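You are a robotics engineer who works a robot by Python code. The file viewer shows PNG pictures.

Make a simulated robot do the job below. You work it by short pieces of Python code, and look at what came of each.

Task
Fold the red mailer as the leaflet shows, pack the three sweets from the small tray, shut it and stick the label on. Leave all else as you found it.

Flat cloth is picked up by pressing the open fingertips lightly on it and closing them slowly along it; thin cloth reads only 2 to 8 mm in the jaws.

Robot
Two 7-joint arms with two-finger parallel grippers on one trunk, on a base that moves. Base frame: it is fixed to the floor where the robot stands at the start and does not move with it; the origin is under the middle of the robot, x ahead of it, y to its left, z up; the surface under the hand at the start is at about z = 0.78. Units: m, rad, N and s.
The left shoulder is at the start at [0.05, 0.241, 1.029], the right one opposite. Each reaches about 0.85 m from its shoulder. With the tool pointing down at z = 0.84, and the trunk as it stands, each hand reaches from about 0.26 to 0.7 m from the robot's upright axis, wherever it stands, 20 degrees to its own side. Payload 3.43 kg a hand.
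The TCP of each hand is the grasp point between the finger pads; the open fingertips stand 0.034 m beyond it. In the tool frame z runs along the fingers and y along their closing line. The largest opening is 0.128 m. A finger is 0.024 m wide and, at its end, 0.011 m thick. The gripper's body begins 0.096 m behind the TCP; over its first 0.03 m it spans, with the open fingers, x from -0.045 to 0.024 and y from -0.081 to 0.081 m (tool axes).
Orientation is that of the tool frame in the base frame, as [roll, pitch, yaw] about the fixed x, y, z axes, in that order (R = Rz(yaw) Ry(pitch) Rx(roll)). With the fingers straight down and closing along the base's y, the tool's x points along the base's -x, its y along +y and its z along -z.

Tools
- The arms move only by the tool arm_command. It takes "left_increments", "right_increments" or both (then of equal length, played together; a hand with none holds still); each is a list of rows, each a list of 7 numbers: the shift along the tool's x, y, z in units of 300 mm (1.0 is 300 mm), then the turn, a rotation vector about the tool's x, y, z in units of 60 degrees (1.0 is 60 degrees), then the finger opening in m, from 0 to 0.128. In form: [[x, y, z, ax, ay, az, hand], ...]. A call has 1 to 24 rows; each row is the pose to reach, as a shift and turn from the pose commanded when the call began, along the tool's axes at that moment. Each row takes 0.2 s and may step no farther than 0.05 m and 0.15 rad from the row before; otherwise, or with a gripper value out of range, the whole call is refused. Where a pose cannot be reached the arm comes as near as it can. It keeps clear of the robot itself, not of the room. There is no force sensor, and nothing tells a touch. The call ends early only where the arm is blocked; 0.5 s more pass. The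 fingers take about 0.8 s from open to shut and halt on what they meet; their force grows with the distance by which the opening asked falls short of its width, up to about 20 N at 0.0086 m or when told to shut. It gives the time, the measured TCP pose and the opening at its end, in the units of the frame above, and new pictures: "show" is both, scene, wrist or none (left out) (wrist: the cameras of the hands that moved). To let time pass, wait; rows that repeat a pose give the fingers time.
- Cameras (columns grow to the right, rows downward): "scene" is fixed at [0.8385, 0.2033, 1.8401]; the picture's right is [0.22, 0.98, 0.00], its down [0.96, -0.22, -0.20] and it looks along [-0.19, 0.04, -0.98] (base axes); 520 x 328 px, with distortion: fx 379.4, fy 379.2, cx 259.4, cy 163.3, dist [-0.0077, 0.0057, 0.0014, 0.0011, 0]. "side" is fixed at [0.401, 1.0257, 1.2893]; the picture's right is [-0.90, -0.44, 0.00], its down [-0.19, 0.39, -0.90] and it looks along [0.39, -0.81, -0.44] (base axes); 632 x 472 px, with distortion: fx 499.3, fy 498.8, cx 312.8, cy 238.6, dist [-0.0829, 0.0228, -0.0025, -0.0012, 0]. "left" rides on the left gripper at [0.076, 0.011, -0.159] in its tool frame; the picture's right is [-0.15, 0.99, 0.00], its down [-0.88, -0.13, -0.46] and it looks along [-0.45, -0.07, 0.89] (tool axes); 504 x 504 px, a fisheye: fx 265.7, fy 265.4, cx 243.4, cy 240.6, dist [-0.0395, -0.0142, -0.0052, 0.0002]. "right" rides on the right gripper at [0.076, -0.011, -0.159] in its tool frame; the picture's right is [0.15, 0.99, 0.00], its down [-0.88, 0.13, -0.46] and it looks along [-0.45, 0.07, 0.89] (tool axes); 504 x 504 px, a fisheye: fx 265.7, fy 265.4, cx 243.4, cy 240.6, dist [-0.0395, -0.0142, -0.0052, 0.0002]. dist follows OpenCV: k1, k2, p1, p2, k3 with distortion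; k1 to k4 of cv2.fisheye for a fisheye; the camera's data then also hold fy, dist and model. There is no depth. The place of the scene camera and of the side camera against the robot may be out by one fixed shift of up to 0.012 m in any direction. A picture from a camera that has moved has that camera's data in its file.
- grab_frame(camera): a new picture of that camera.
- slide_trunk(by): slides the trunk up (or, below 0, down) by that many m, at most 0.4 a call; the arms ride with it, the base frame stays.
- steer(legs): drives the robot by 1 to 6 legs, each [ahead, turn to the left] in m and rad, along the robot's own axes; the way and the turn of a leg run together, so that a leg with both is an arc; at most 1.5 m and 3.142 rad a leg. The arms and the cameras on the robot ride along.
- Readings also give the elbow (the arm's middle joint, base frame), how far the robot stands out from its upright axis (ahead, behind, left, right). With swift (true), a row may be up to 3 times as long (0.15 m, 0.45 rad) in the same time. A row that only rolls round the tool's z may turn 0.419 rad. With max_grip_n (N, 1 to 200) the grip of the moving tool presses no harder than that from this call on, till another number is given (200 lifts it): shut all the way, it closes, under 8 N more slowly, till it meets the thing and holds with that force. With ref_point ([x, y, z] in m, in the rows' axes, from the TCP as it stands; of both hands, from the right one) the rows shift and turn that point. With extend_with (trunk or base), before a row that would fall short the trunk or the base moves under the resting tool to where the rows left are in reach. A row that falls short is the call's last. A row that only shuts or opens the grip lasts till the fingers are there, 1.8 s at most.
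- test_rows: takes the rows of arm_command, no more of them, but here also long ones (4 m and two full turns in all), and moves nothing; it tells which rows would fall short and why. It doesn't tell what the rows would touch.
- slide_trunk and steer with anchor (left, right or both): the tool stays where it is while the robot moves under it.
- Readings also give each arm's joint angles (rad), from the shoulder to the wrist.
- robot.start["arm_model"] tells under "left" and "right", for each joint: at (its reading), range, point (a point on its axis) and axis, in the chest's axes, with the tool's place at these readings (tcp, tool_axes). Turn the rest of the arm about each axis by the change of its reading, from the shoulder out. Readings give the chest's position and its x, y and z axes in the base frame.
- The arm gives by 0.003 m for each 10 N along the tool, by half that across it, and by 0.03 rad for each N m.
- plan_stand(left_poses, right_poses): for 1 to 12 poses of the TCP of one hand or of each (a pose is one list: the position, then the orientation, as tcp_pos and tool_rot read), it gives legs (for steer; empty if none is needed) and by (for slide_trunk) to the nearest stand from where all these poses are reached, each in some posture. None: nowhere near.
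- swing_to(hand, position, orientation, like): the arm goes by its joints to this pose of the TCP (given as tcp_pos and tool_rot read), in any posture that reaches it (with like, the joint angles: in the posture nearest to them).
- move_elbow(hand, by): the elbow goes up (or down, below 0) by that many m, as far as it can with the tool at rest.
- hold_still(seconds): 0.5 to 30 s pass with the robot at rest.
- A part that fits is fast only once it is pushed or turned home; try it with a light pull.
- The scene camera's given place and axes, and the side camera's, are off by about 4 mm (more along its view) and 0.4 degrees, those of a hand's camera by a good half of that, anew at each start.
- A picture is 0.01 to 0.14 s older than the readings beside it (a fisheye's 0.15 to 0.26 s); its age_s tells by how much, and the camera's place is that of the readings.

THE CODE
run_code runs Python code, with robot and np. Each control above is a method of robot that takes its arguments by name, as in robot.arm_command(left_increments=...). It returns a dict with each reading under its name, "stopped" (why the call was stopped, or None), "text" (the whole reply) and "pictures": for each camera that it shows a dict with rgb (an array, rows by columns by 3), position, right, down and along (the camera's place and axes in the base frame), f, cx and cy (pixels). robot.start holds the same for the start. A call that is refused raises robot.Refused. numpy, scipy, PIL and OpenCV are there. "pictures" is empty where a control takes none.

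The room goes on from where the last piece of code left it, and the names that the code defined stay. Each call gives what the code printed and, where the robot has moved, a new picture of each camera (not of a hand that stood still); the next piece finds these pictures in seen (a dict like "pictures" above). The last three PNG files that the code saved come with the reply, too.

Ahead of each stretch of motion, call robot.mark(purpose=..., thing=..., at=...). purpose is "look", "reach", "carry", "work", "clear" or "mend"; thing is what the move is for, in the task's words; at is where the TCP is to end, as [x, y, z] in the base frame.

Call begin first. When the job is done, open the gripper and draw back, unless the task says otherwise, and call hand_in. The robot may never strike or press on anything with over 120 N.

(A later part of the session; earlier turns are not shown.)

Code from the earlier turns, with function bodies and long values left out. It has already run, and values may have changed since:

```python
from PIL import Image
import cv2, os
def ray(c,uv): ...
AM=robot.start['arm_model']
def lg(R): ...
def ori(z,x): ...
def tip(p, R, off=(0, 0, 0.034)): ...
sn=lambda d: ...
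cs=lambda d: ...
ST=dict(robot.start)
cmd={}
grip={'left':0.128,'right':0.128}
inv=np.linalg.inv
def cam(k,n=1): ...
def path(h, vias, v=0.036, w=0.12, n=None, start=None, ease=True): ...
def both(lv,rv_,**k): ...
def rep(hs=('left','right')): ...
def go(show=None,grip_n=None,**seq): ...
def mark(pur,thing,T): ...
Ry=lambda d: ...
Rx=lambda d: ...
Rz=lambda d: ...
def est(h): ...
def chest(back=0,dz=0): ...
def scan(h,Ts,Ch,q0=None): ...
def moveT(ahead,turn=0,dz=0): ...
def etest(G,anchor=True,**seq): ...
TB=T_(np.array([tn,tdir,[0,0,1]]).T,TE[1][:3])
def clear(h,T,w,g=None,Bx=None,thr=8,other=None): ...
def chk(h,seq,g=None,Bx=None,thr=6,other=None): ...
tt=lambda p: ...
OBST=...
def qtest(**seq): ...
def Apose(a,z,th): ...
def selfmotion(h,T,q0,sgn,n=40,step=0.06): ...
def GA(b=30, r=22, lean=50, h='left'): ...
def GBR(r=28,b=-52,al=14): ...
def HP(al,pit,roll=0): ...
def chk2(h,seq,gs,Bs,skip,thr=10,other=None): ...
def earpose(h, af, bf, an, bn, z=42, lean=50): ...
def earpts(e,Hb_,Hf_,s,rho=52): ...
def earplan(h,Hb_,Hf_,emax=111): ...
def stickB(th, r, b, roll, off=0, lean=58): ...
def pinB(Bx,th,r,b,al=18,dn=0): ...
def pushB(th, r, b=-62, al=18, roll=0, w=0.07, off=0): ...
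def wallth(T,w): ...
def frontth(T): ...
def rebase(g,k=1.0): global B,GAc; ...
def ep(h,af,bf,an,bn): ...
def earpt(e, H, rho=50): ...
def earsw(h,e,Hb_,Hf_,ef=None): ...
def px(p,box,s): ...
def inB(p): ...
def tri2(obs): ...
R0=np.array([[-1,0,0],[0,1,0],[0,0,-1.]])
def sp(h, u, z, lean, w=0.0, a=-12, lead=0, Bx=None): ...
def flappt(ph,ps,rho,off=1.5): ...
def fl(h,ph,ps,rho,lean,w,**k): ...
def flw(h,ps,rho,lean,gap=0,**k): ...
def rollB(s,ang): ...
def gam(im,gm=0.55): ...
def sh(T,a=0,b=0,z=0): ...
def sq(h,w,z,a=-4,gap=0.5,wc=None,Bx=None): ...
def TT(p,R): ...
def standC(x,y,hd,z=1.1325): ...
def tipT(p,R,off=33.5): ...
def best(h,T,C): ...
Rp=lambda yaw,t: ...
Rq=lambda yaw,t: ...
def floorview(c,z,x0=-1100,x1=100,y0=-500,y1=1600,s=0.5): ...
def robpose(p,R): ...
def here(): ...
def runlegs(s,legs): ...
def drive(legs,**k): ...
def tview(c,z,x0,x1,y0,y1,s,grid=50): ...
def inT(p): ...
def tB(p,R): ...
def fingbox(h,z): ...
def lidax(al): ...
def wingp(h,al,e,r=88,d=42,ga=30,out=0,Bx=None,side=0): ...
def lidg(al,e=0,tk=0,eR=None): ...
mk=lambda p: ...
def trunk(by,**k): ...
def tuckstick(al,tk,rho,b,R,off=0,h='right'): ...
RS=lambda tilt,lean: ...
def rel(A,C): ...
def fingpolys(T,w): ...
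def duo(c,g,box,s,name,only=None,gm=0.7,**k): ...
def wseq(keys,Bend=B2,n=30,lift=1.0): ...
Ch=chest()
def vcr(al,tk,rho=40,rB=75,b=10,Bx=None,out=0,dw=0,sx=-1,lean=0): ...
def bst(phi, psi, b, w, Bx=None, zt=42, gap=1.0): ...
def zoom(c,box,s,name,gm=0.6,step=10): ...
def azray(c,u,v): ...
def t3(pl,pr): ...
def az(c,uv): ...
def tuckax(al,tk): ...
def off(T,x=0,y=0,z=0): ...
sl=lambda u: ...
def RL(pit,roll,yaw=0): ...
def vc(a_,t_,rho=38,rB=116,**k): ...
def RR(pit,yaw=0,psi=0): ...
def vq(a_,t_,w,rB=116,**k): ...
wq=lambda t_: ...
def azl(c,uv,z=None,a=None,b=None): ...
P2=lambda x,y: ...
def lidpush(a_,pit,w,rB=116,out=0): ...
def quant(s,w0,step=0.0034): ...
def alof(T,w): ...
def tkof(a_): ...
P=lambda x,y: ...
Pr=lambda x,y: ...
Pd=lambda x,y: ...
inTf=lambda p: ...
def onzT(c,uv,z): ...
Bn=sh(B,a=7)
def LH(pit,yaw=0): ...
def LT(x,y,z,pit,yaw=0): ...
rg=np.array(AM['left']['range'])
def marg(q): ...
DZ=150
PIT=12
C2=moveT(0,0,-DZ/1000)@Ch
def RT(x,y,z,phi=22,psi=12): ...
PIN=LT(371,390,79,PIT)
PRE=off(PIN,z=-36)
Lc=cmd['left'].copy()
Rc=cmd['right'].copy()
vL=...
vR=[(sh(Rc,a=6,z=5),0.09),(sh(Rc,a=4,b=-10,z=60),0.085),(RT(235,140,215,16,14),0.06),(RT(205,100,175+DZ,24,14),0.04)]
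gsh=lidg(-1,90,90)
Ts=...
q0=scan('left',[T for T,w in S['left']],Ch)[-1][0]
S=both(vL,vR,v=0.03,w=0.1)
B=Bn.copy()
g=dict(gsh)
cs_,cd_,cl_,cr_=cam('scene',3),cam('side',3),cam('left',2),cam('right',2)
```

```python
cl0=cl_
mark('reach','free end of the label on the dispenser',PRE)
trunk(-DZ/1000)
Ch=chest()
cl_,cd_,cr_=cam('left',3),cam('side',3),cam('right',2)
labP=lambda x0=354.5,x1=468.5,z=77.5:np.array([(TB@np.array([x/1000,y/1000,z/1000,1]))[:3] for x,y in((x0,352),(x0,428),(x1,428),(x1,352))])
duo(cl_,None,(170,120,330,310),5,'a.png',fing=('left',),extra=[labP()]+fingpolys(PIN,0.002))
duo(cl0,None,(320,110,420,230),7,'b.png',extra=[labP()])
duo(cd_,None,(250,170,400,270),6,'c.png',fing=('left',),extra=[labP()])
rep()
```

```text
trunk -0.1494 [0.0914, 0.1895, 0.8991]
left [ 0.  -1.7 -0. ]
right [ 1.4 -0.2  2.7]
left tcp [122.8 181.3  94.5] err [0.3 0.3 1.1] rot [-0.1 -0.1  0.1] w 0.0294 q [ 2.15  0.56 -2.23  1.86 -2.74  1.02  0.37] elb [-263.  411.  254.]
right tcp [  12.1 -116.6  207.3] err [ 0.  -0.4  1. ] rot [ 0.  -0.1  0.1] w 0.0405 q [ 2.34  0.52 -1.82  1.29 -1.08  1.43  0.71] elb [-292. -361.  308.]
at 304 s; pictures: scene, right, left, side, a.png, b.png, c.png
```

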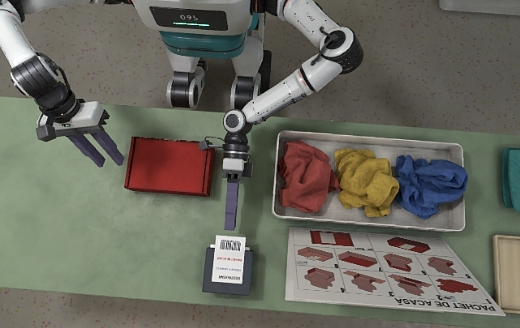

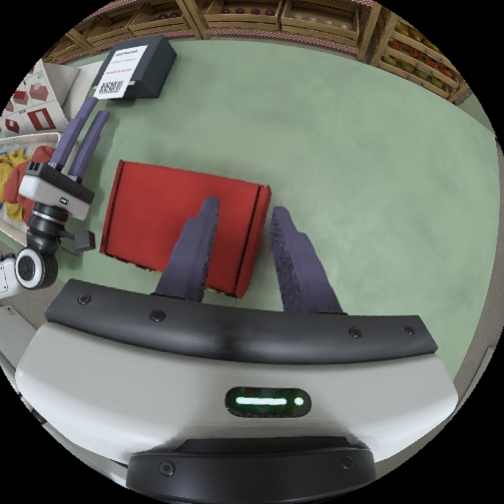

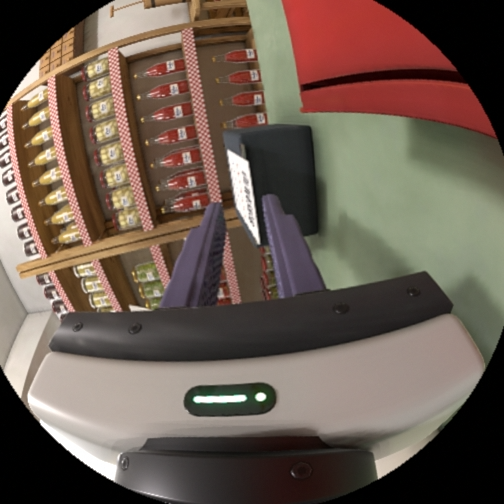

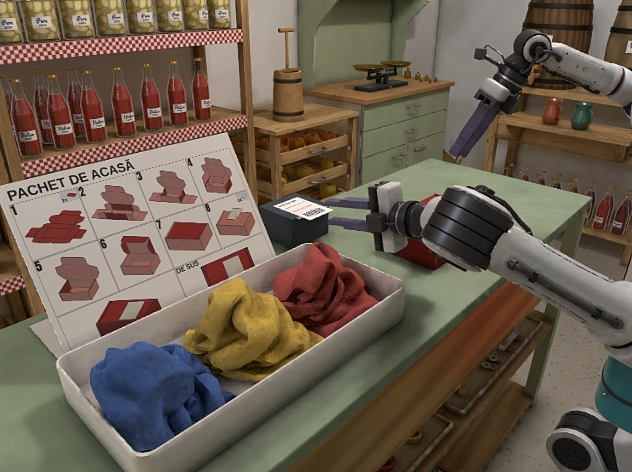

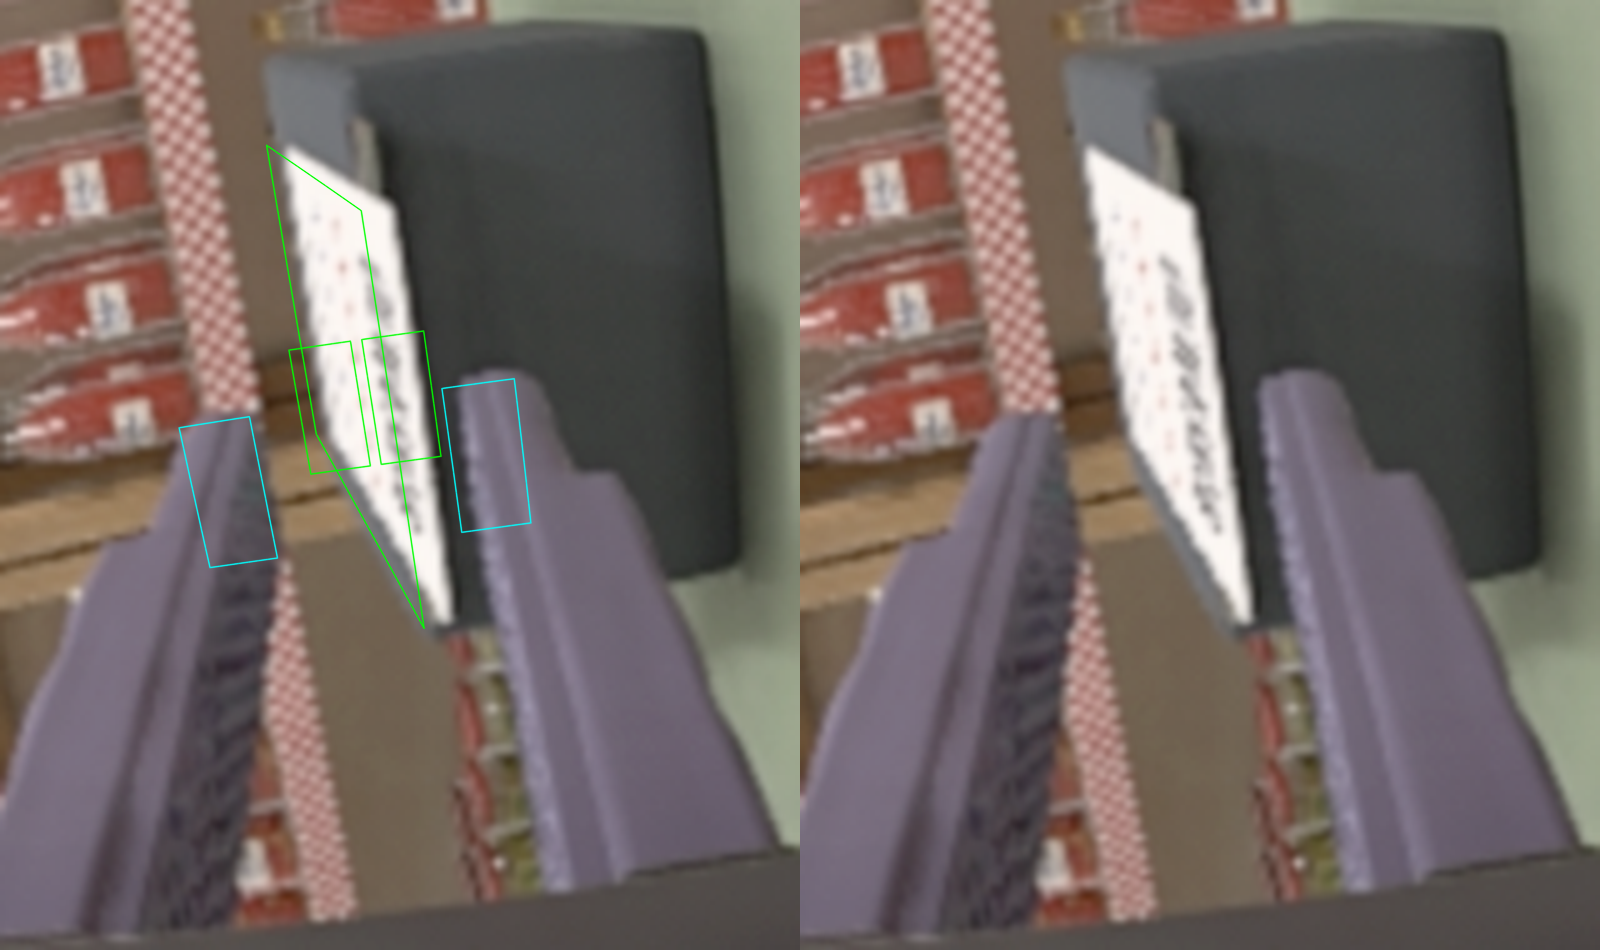

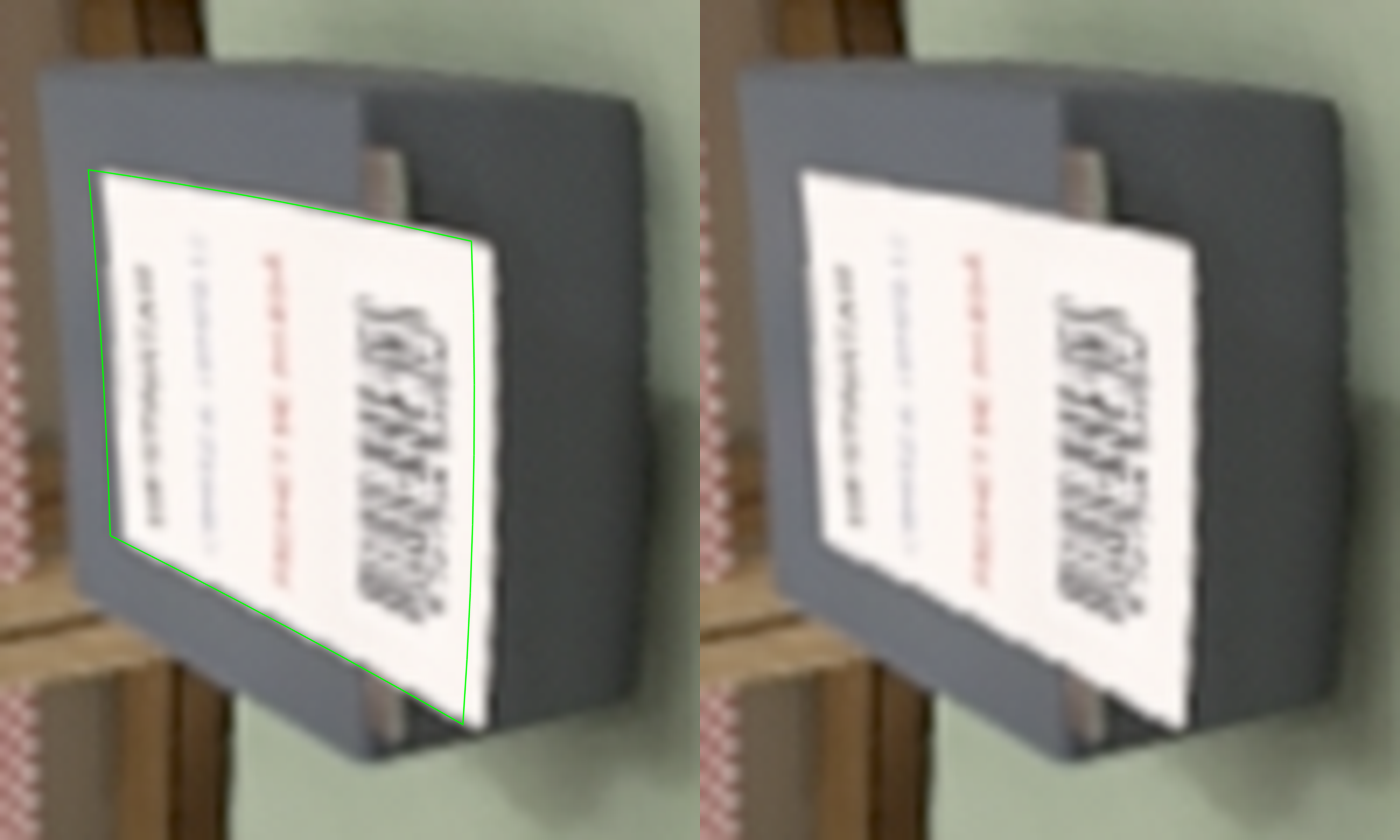

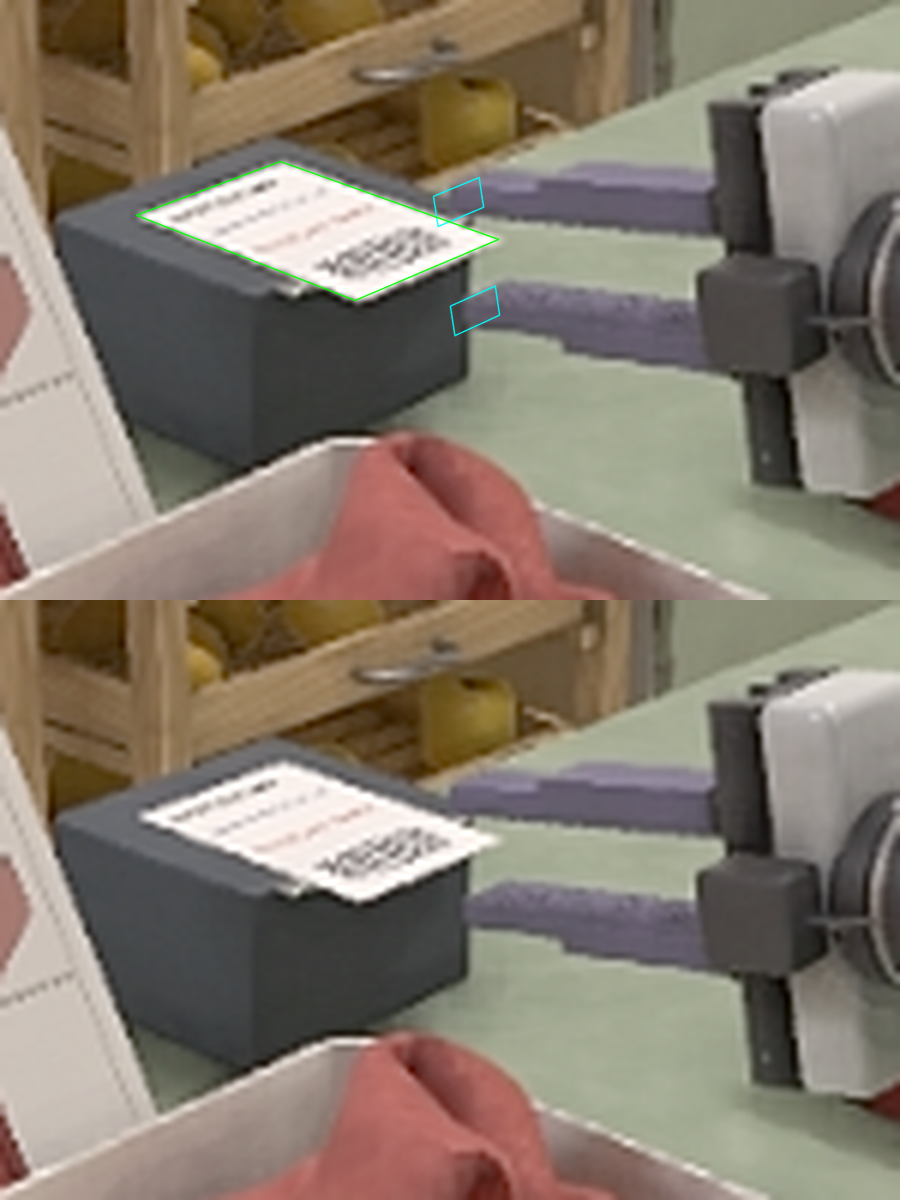

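```python
PIN=LT(372,390,76.5,PIT)
sL=path('left',[(off(PIN,z=-16),0.03),(PIN,0.022)],v=0.011)
t=qtest(left=sL);print(t)
if 'every' in t:
    mark('reach','free end of the label on the dispenser',PIN)
    go(left=sL+[(PIN,0.0)])
    cl_,cd_,cs_=cam('left',3),cam('side',3),cam('scene',3)
    duo(cl_,None,(170,110,330,300),5,'a.png',fing=('left',),extra=[labP()])
    duo(cd_,None,(250,170,400,270),6,'b.png',fing=('left',),extra=[labP()])
    duo(cs_,None,(195,200,265,300),8,'c.png',fing=('left',),extra=[labP()],gm=0.9)
```

```text
every row is in reach
left tcp [157.7 183.   87.3] err [-1.   1.   3.8] rot [ 0.1 -1.1  0.2] w 0.0012 q [ 2.08  0.52 -2.22  1.71 -2.78  0.94  0.36] elb [-246.  400.  242.]
at 306 s; pictures: scene, left, side, a.png, b.png, c.png
```

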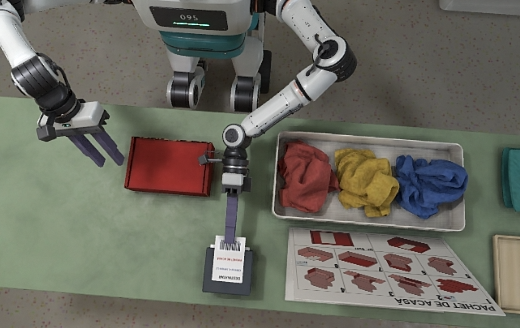

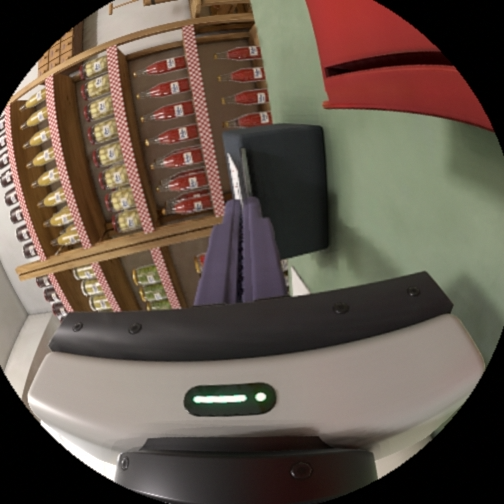

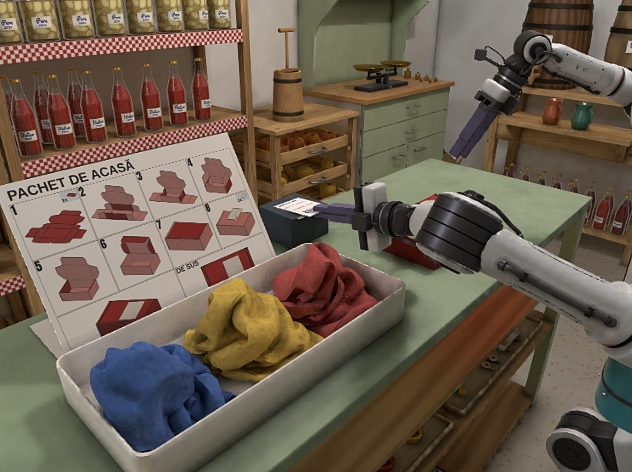

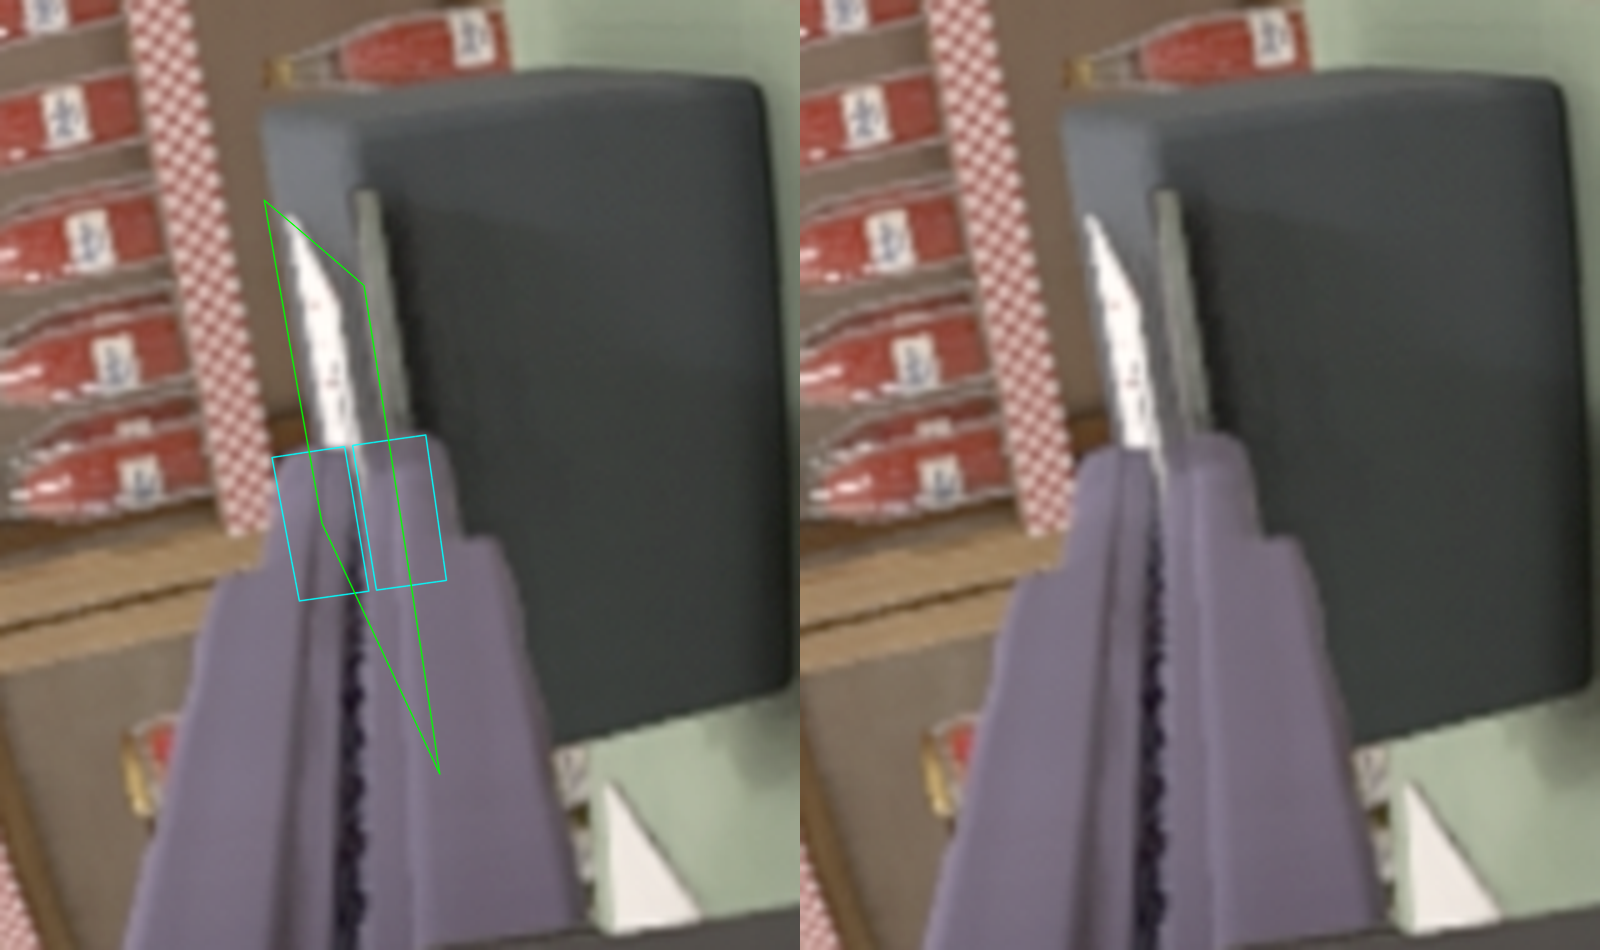

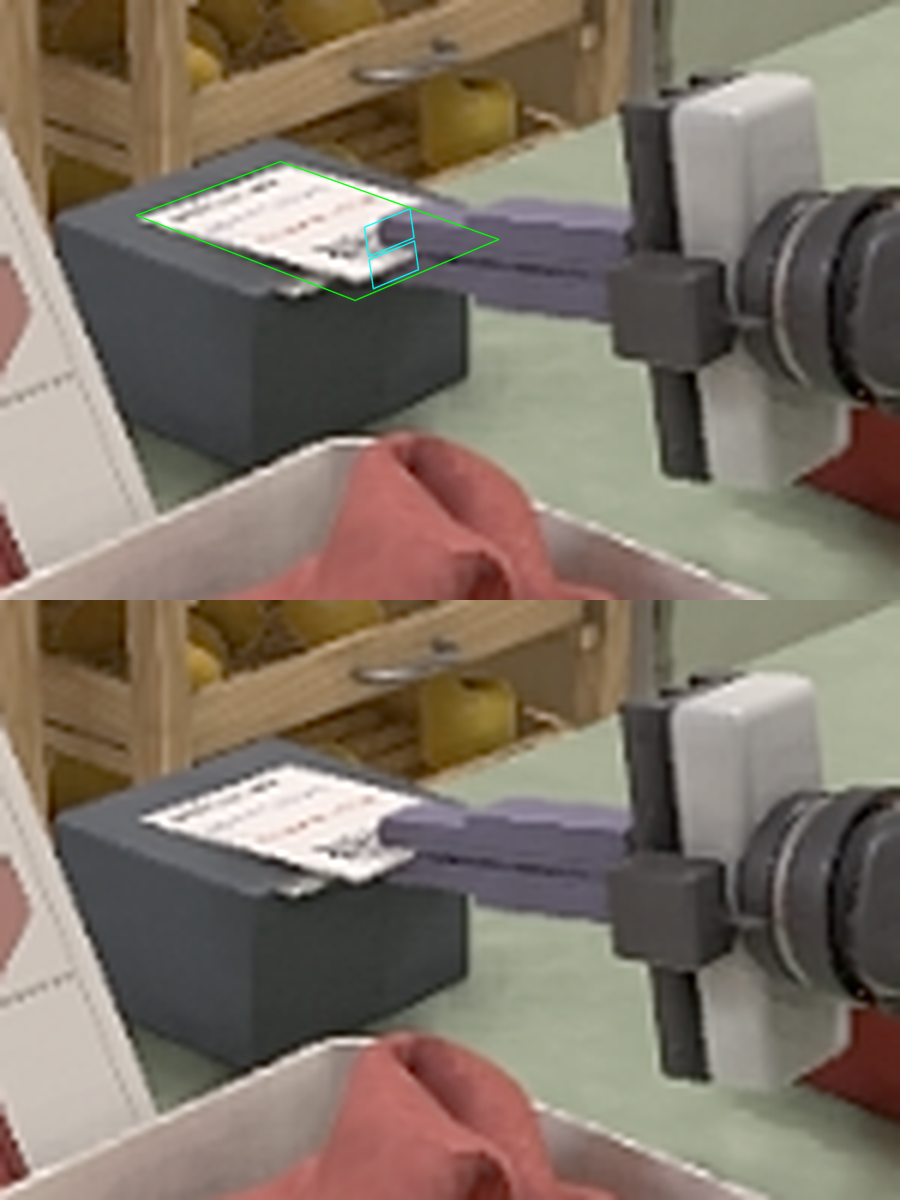

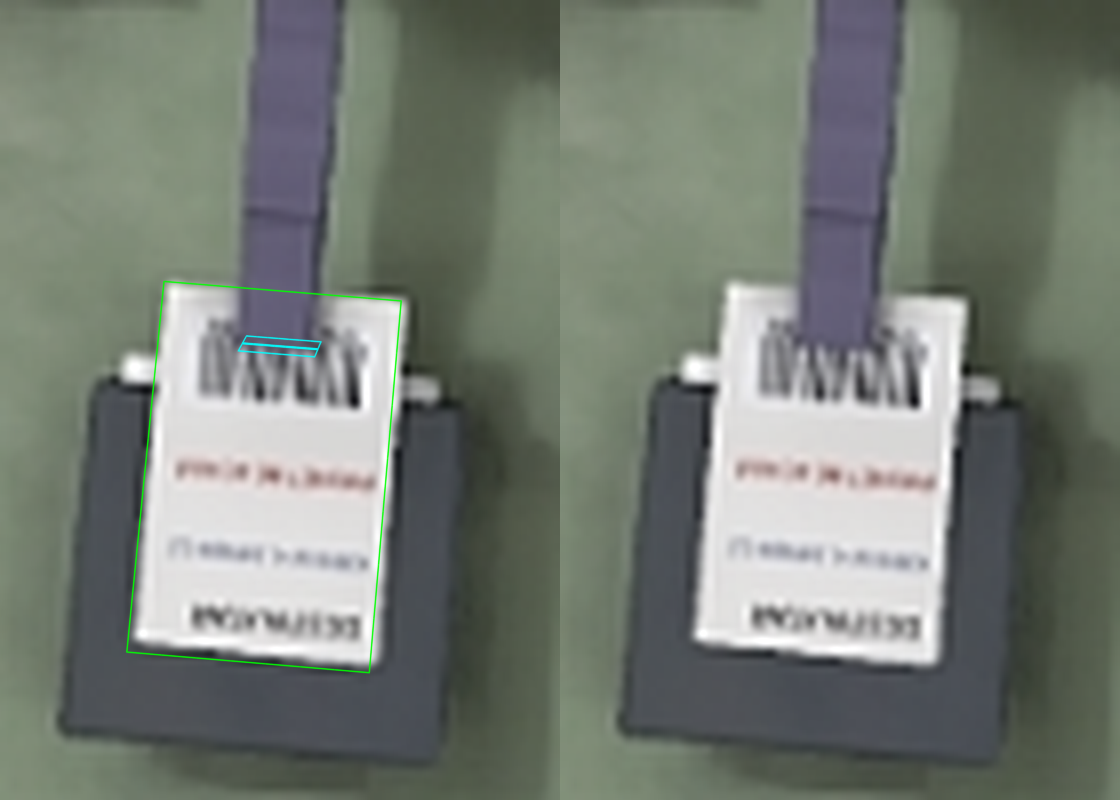

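```python
sL=path('left',[(LT(373,390,90,12),0.0),(LT(375,390,108,14),0.0),(LT(375,388,135,14),0.0)],v=0.008)
t=qtest(left=sL);print(t,len(sL))
if 'every' in t:
    mark('work','peel the label off the dispenser',sL[-1][0])
    go(left=sL)
    cl_,cd_,cs_,cr_=cam('left',3),cam('side',3),cam('scene',3),cam('right',2)
    zoom(cl_,(170,90,370,300),4,'a.png');zoom(cd_,(250,150,400,270),6,'b.png');zoom(cs_,(190,200,270,300),8,'c.png',gm=0.9)
```

```text
every row is in reach 9
left tcp [160.6 180.2 142.5] err [-1.4  0.2 -0.6] rot [ 0.2 -0.1  0.1] w 0.0002 q [ 2.22  0.5  -2.21  1.65 -2.52  0.86  0.18] elb [-265.  396.  280.]
at 308 s; pictures: scene, left, side, a.png, b.png, c.png
```

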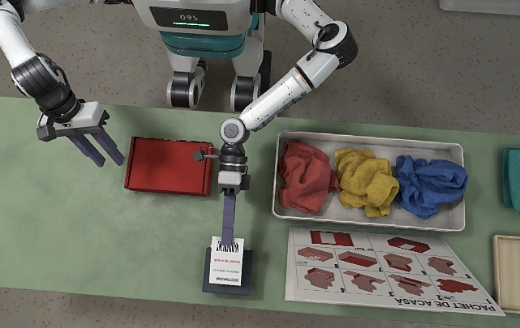

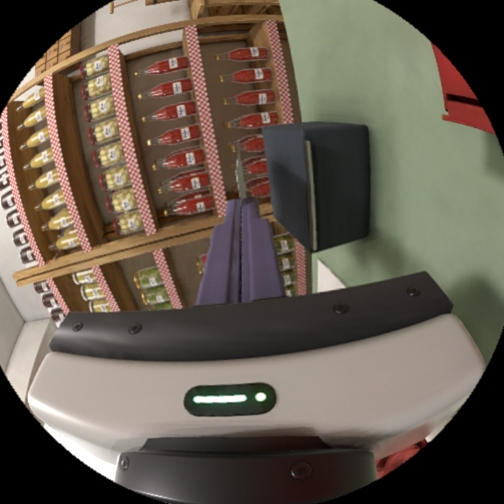

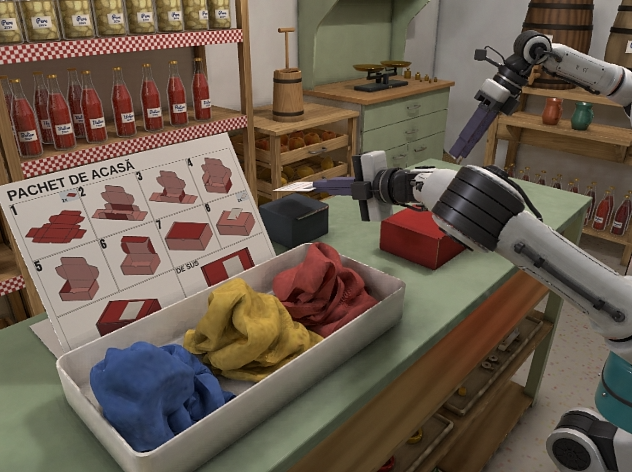

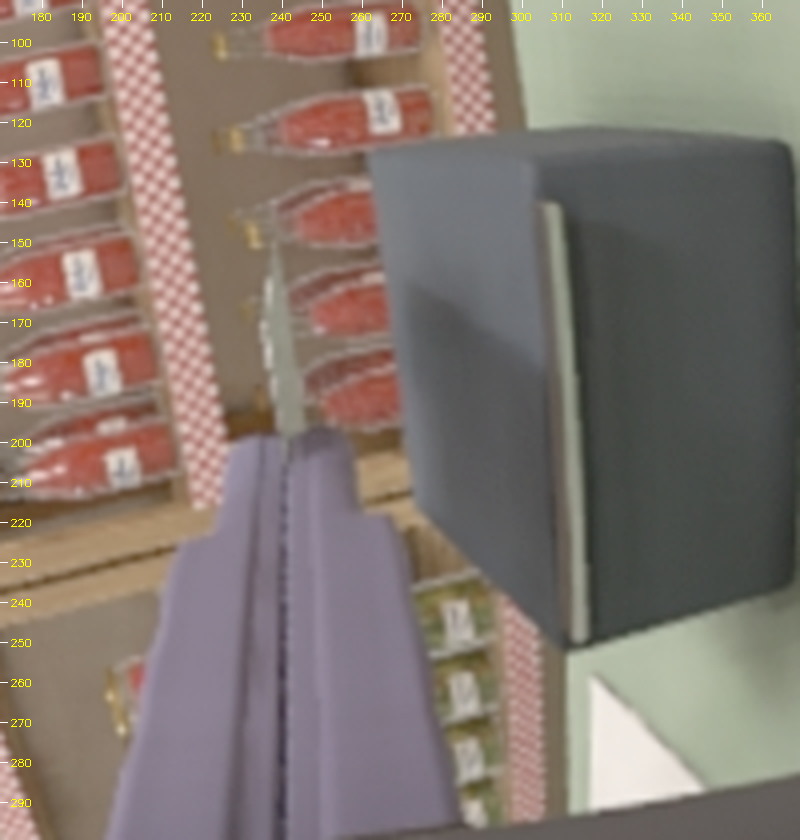

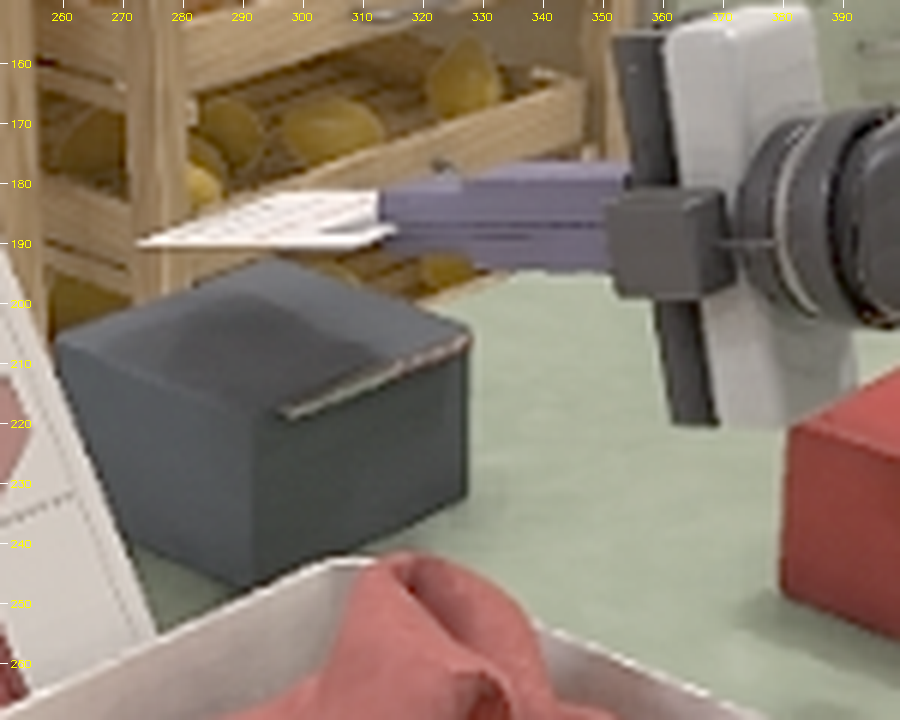

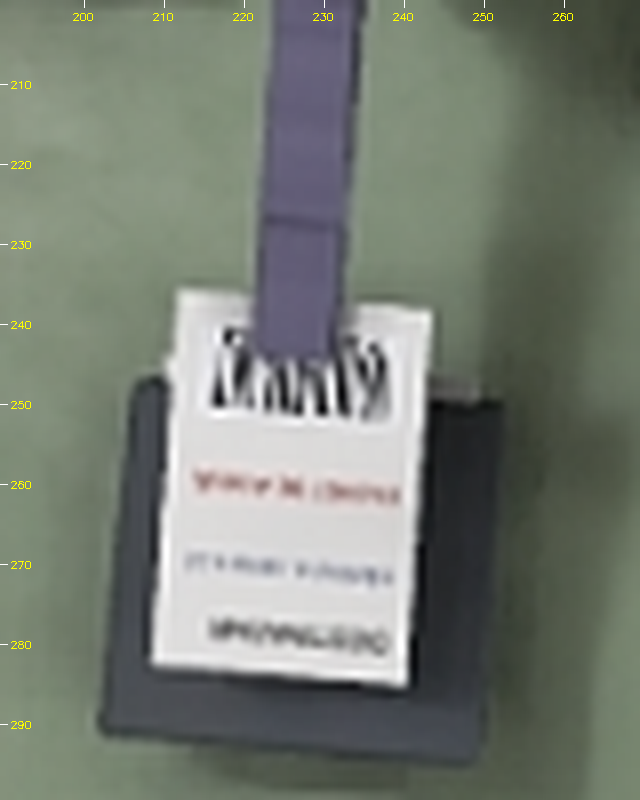

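```python
def onplane(c,uv,T,ax=1):
    Ti=inv(T);o=(Ti@np.r_[c['position'],1])[:3];d=Ti[:3,:3]@ray(c,uv);return np.round((o-d*o[ax]/d[ax])*1000,1)
def quad(c,box,maskf,s=8):
    im=np.array(Image.fromarray(c['rgb']).crop(box).resize(((box[2]-box[0])*s,(box[3]-box[1])*s),Image.BICUBIC)).astype(float)
    m=maskf(im).astype(np.uint8);cn=max(cv2.findContours(m,cv2.RETR_EXTERNAL,cv2.CHAIN_APPROX_NONE)[0],key=cv2.contourArea)[:,0,:].astype(float)
    return np.array([px(p,box,s) for p in cn[::3]])
def rectfit(P):
    # P: n x 2 points on an outline; robust rectangle: centre, size, angle
    from scipy.optimize import least_squares
    lo,hi=P.min(0),P.max(0)
    def f(v):
        c_,s_=np.cos(v[4]),np.sin(v[4]);Q=(P-v[:2])@np.array([[c_,-s_],[s_,c_]]);return np.maximum(np.abs(Q[:,0])-v[2]/2,np.abs(Q[:,1])-v[3]/2)
    r=least_squares(f,np.r_[(lo+hi)/2,hi-lo-2,0],loss='cauchy',f_scale=0.7).x;return np.round(np.r_[r[:4],np.degrees(r[4])],1)
white=lambda im:im.min(2)>140
redm=lambda im:(im[...,0]-im[...,1])>22
cs_=cam('scene',8)
U=quad(cs_,(200,228,255,292),white);E=est('left')
Pt=np.array([onplane(cs_,u,E) for u in U]);print('label in tool (x,z)',rectfit(Pt[:,[0,2]]))
print('finger tip seen',onplane(cs_,px((292,360),(190,200),8),off(E,y=-8)),onplane(cs_,px((258,300),(190,200),8),off(E,y=-8)),onplane(cs_,px((335,300),(190,200),8),off(E,y=-8)))
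U=quad(cs_,(115,128,225,205),redm);Pb=np.array([onzT(cs_,u,72)[:2] for u in U]);print('box top, scene',rectfit(Pb))
zoom(cs_,(115,128,225,205),9,'a.png',gm=0.8)
cr_=cam('right',4);zoom(cr_,(90,150,290,310),5,'b.png',gm=0.8)
print(inTf(B[:3,3]))
```

```text
label in tool (x,z) [ -1.2  72.9  76.1 114.2   0. ]
finger tip seen [ 0.3  0.  32.4] [11.6  0.  15.2] [-11.2   0.   13.4]
box top, scene [1.852e+02 2.116e+02 1.441e+02 2.276e+02 2.000e-01]
[180.5 208.    0. ]
at 308 s; pictures: a.png, b.png
```

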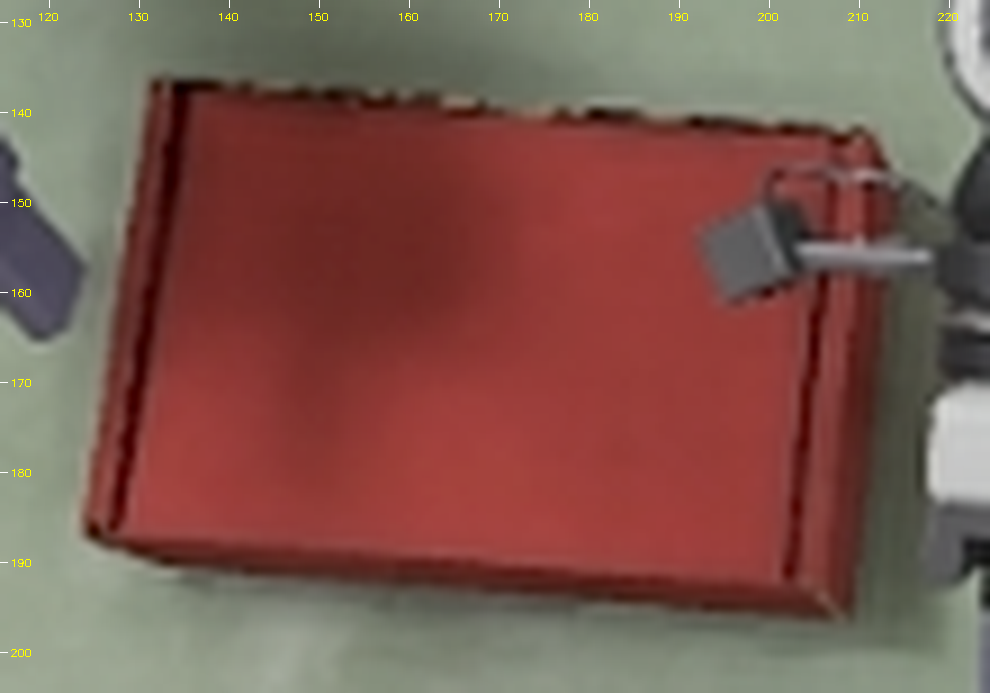

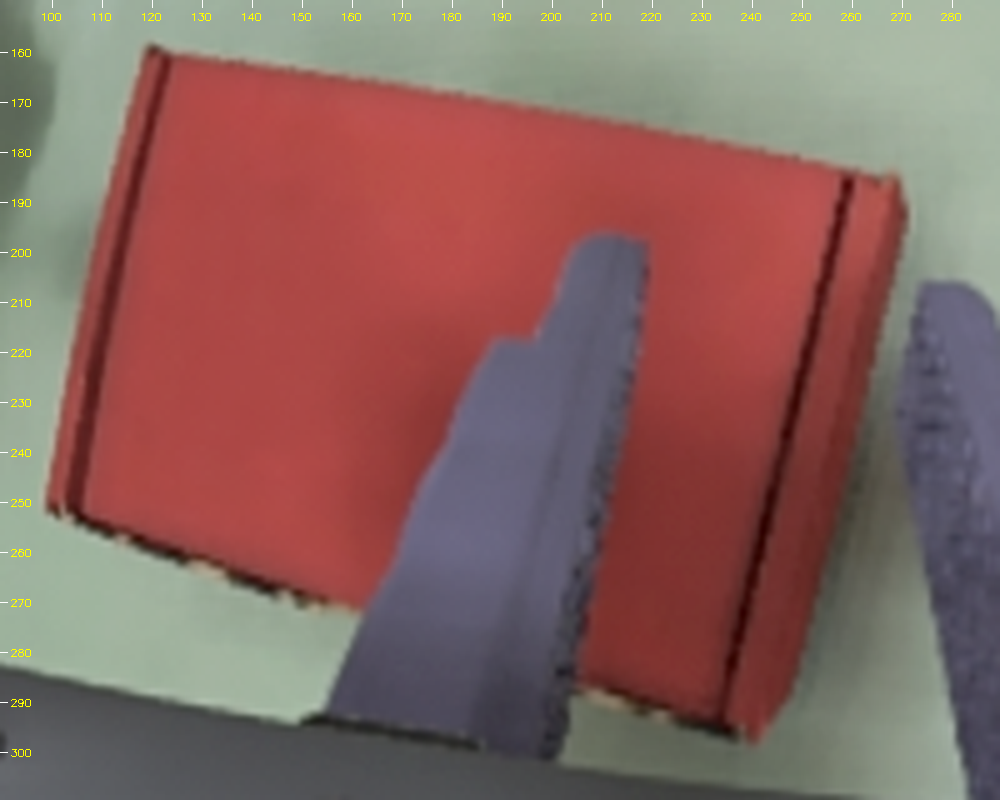

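```python
Ps=lambda x,y:px((x,y),(115,128),9);Pr=lambda x,y:px((x,y),(90,150),5)
pairs={'FR':((189,96),(720,722)),'FL':((828,141),(86,510)),'BL':((797,580),(172,57)),'BR':((123,530),(843,177))}
for k,(a_,b_) in pairs.items():
    p,e=tri2([(cs_,Ps(*a_)),(cr_,Pr(*b_))]);z=69.5 if k[0]=='F' else 72
    print(k,inTf(p),round(e,1),onzT(cs_,Ps(*a_),z),onzT(cr_,Pr(*b_),z))
```

```text
FR [114.9 108.3  65.8] 0.4 [116.2 109.7  69.5] [115.4 107.8  69.5]
FL [115.8 303.2  67.9] 1.2 [115.  303.4  69.5] [117.4 301.8  69.5]
BL [248.8 308.   69. ] 1.7 [247.5 308.9  72. ] [249.9 305.1  72. ]
BR [248.8 109.9  71.6] 0.3 [248.6 110.2  72. ] [249.  109.7  72. ]
at 308 s; pictures: none, as the robot has not moved
```

```python
B=TT((181,207,0),Rz(0.2));g=dict(gsh)
LAY=LT(144.5,185.8,96.5,14,0.2);HOV=sh(LAY,z=7)
def labH(T): return np.array([(T@np.array([x/1000,0,z/1000,1]))[:3] for x,z in((-39.2,16.3),(36.8,16.3),(36.8,130.6),(-39.2,130.6))])
sL=path('left',[(LT(300,325,146,14),0.0),(LT(185,220,136,14),0.0),(sh(LAY,z=18,a=2,b=2),0.0),(HOV,0.0)],v=0.026)
t=qtest(left=sL);print(t,len(sL))
chk('left',sL,g,thr=14,other=(cmd['right'],grip['right']))
print([inTf(labH(T)[2])[2] for T,w in sL])
if 'every' in t:
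    mark('carry','label, to its place on the lid',LAY)
    go(left=sL)
    cl_,cd_,cs_,cr_=cam('left',3),cam('side',3),cam('scene',6),cam('right',3)
    tg=np.array([(TB@np.array([x/1000,y/1000,z/1000,1]))[:3] for x,y,z in((124.4,149,70),(124.4,225,70),(238.6,225,72),(238.6,149,72))])
    duo(cs_,None,(115,108,225,205),7,'a.png',extra=[tg,labH(est('left'))],gm=0.8)
    duo(cr_,None,(90,140,290,310),4,'b.png',extra=[tg,labH(est('left'))],gm=0.8)
    duo(cl_,None,(190,20,370,300),4,'c.png',extra=[tg],gm=0.7)
```

```text
every row is in reach 15
[np.float64(114.3), np.float64(117.0), np.float64(119.5), np.float64(121.5), np.float64(122.5), np.float64(122.3), np.float64(121.5), np.float64(120.1), np.float64(118.2), np.float64(115.9), np.float64(113.3), np.float64(109.7), np.float64(102.8), np.float64(93.9), np.float64(80.0)]
left tcp [-70.7 -20.8 112. ] err [-1.6  0.3  0.4] rot [ 0.2 -0.1 -0.1] w 0.0002 q [ 2.34 -0.04 -1.92  2.06 -2.21  1.58  0.62] elb [-268.  233.  326.]
at 312 s; pictures: scene, left, side, a.png, b.png, c.png
```

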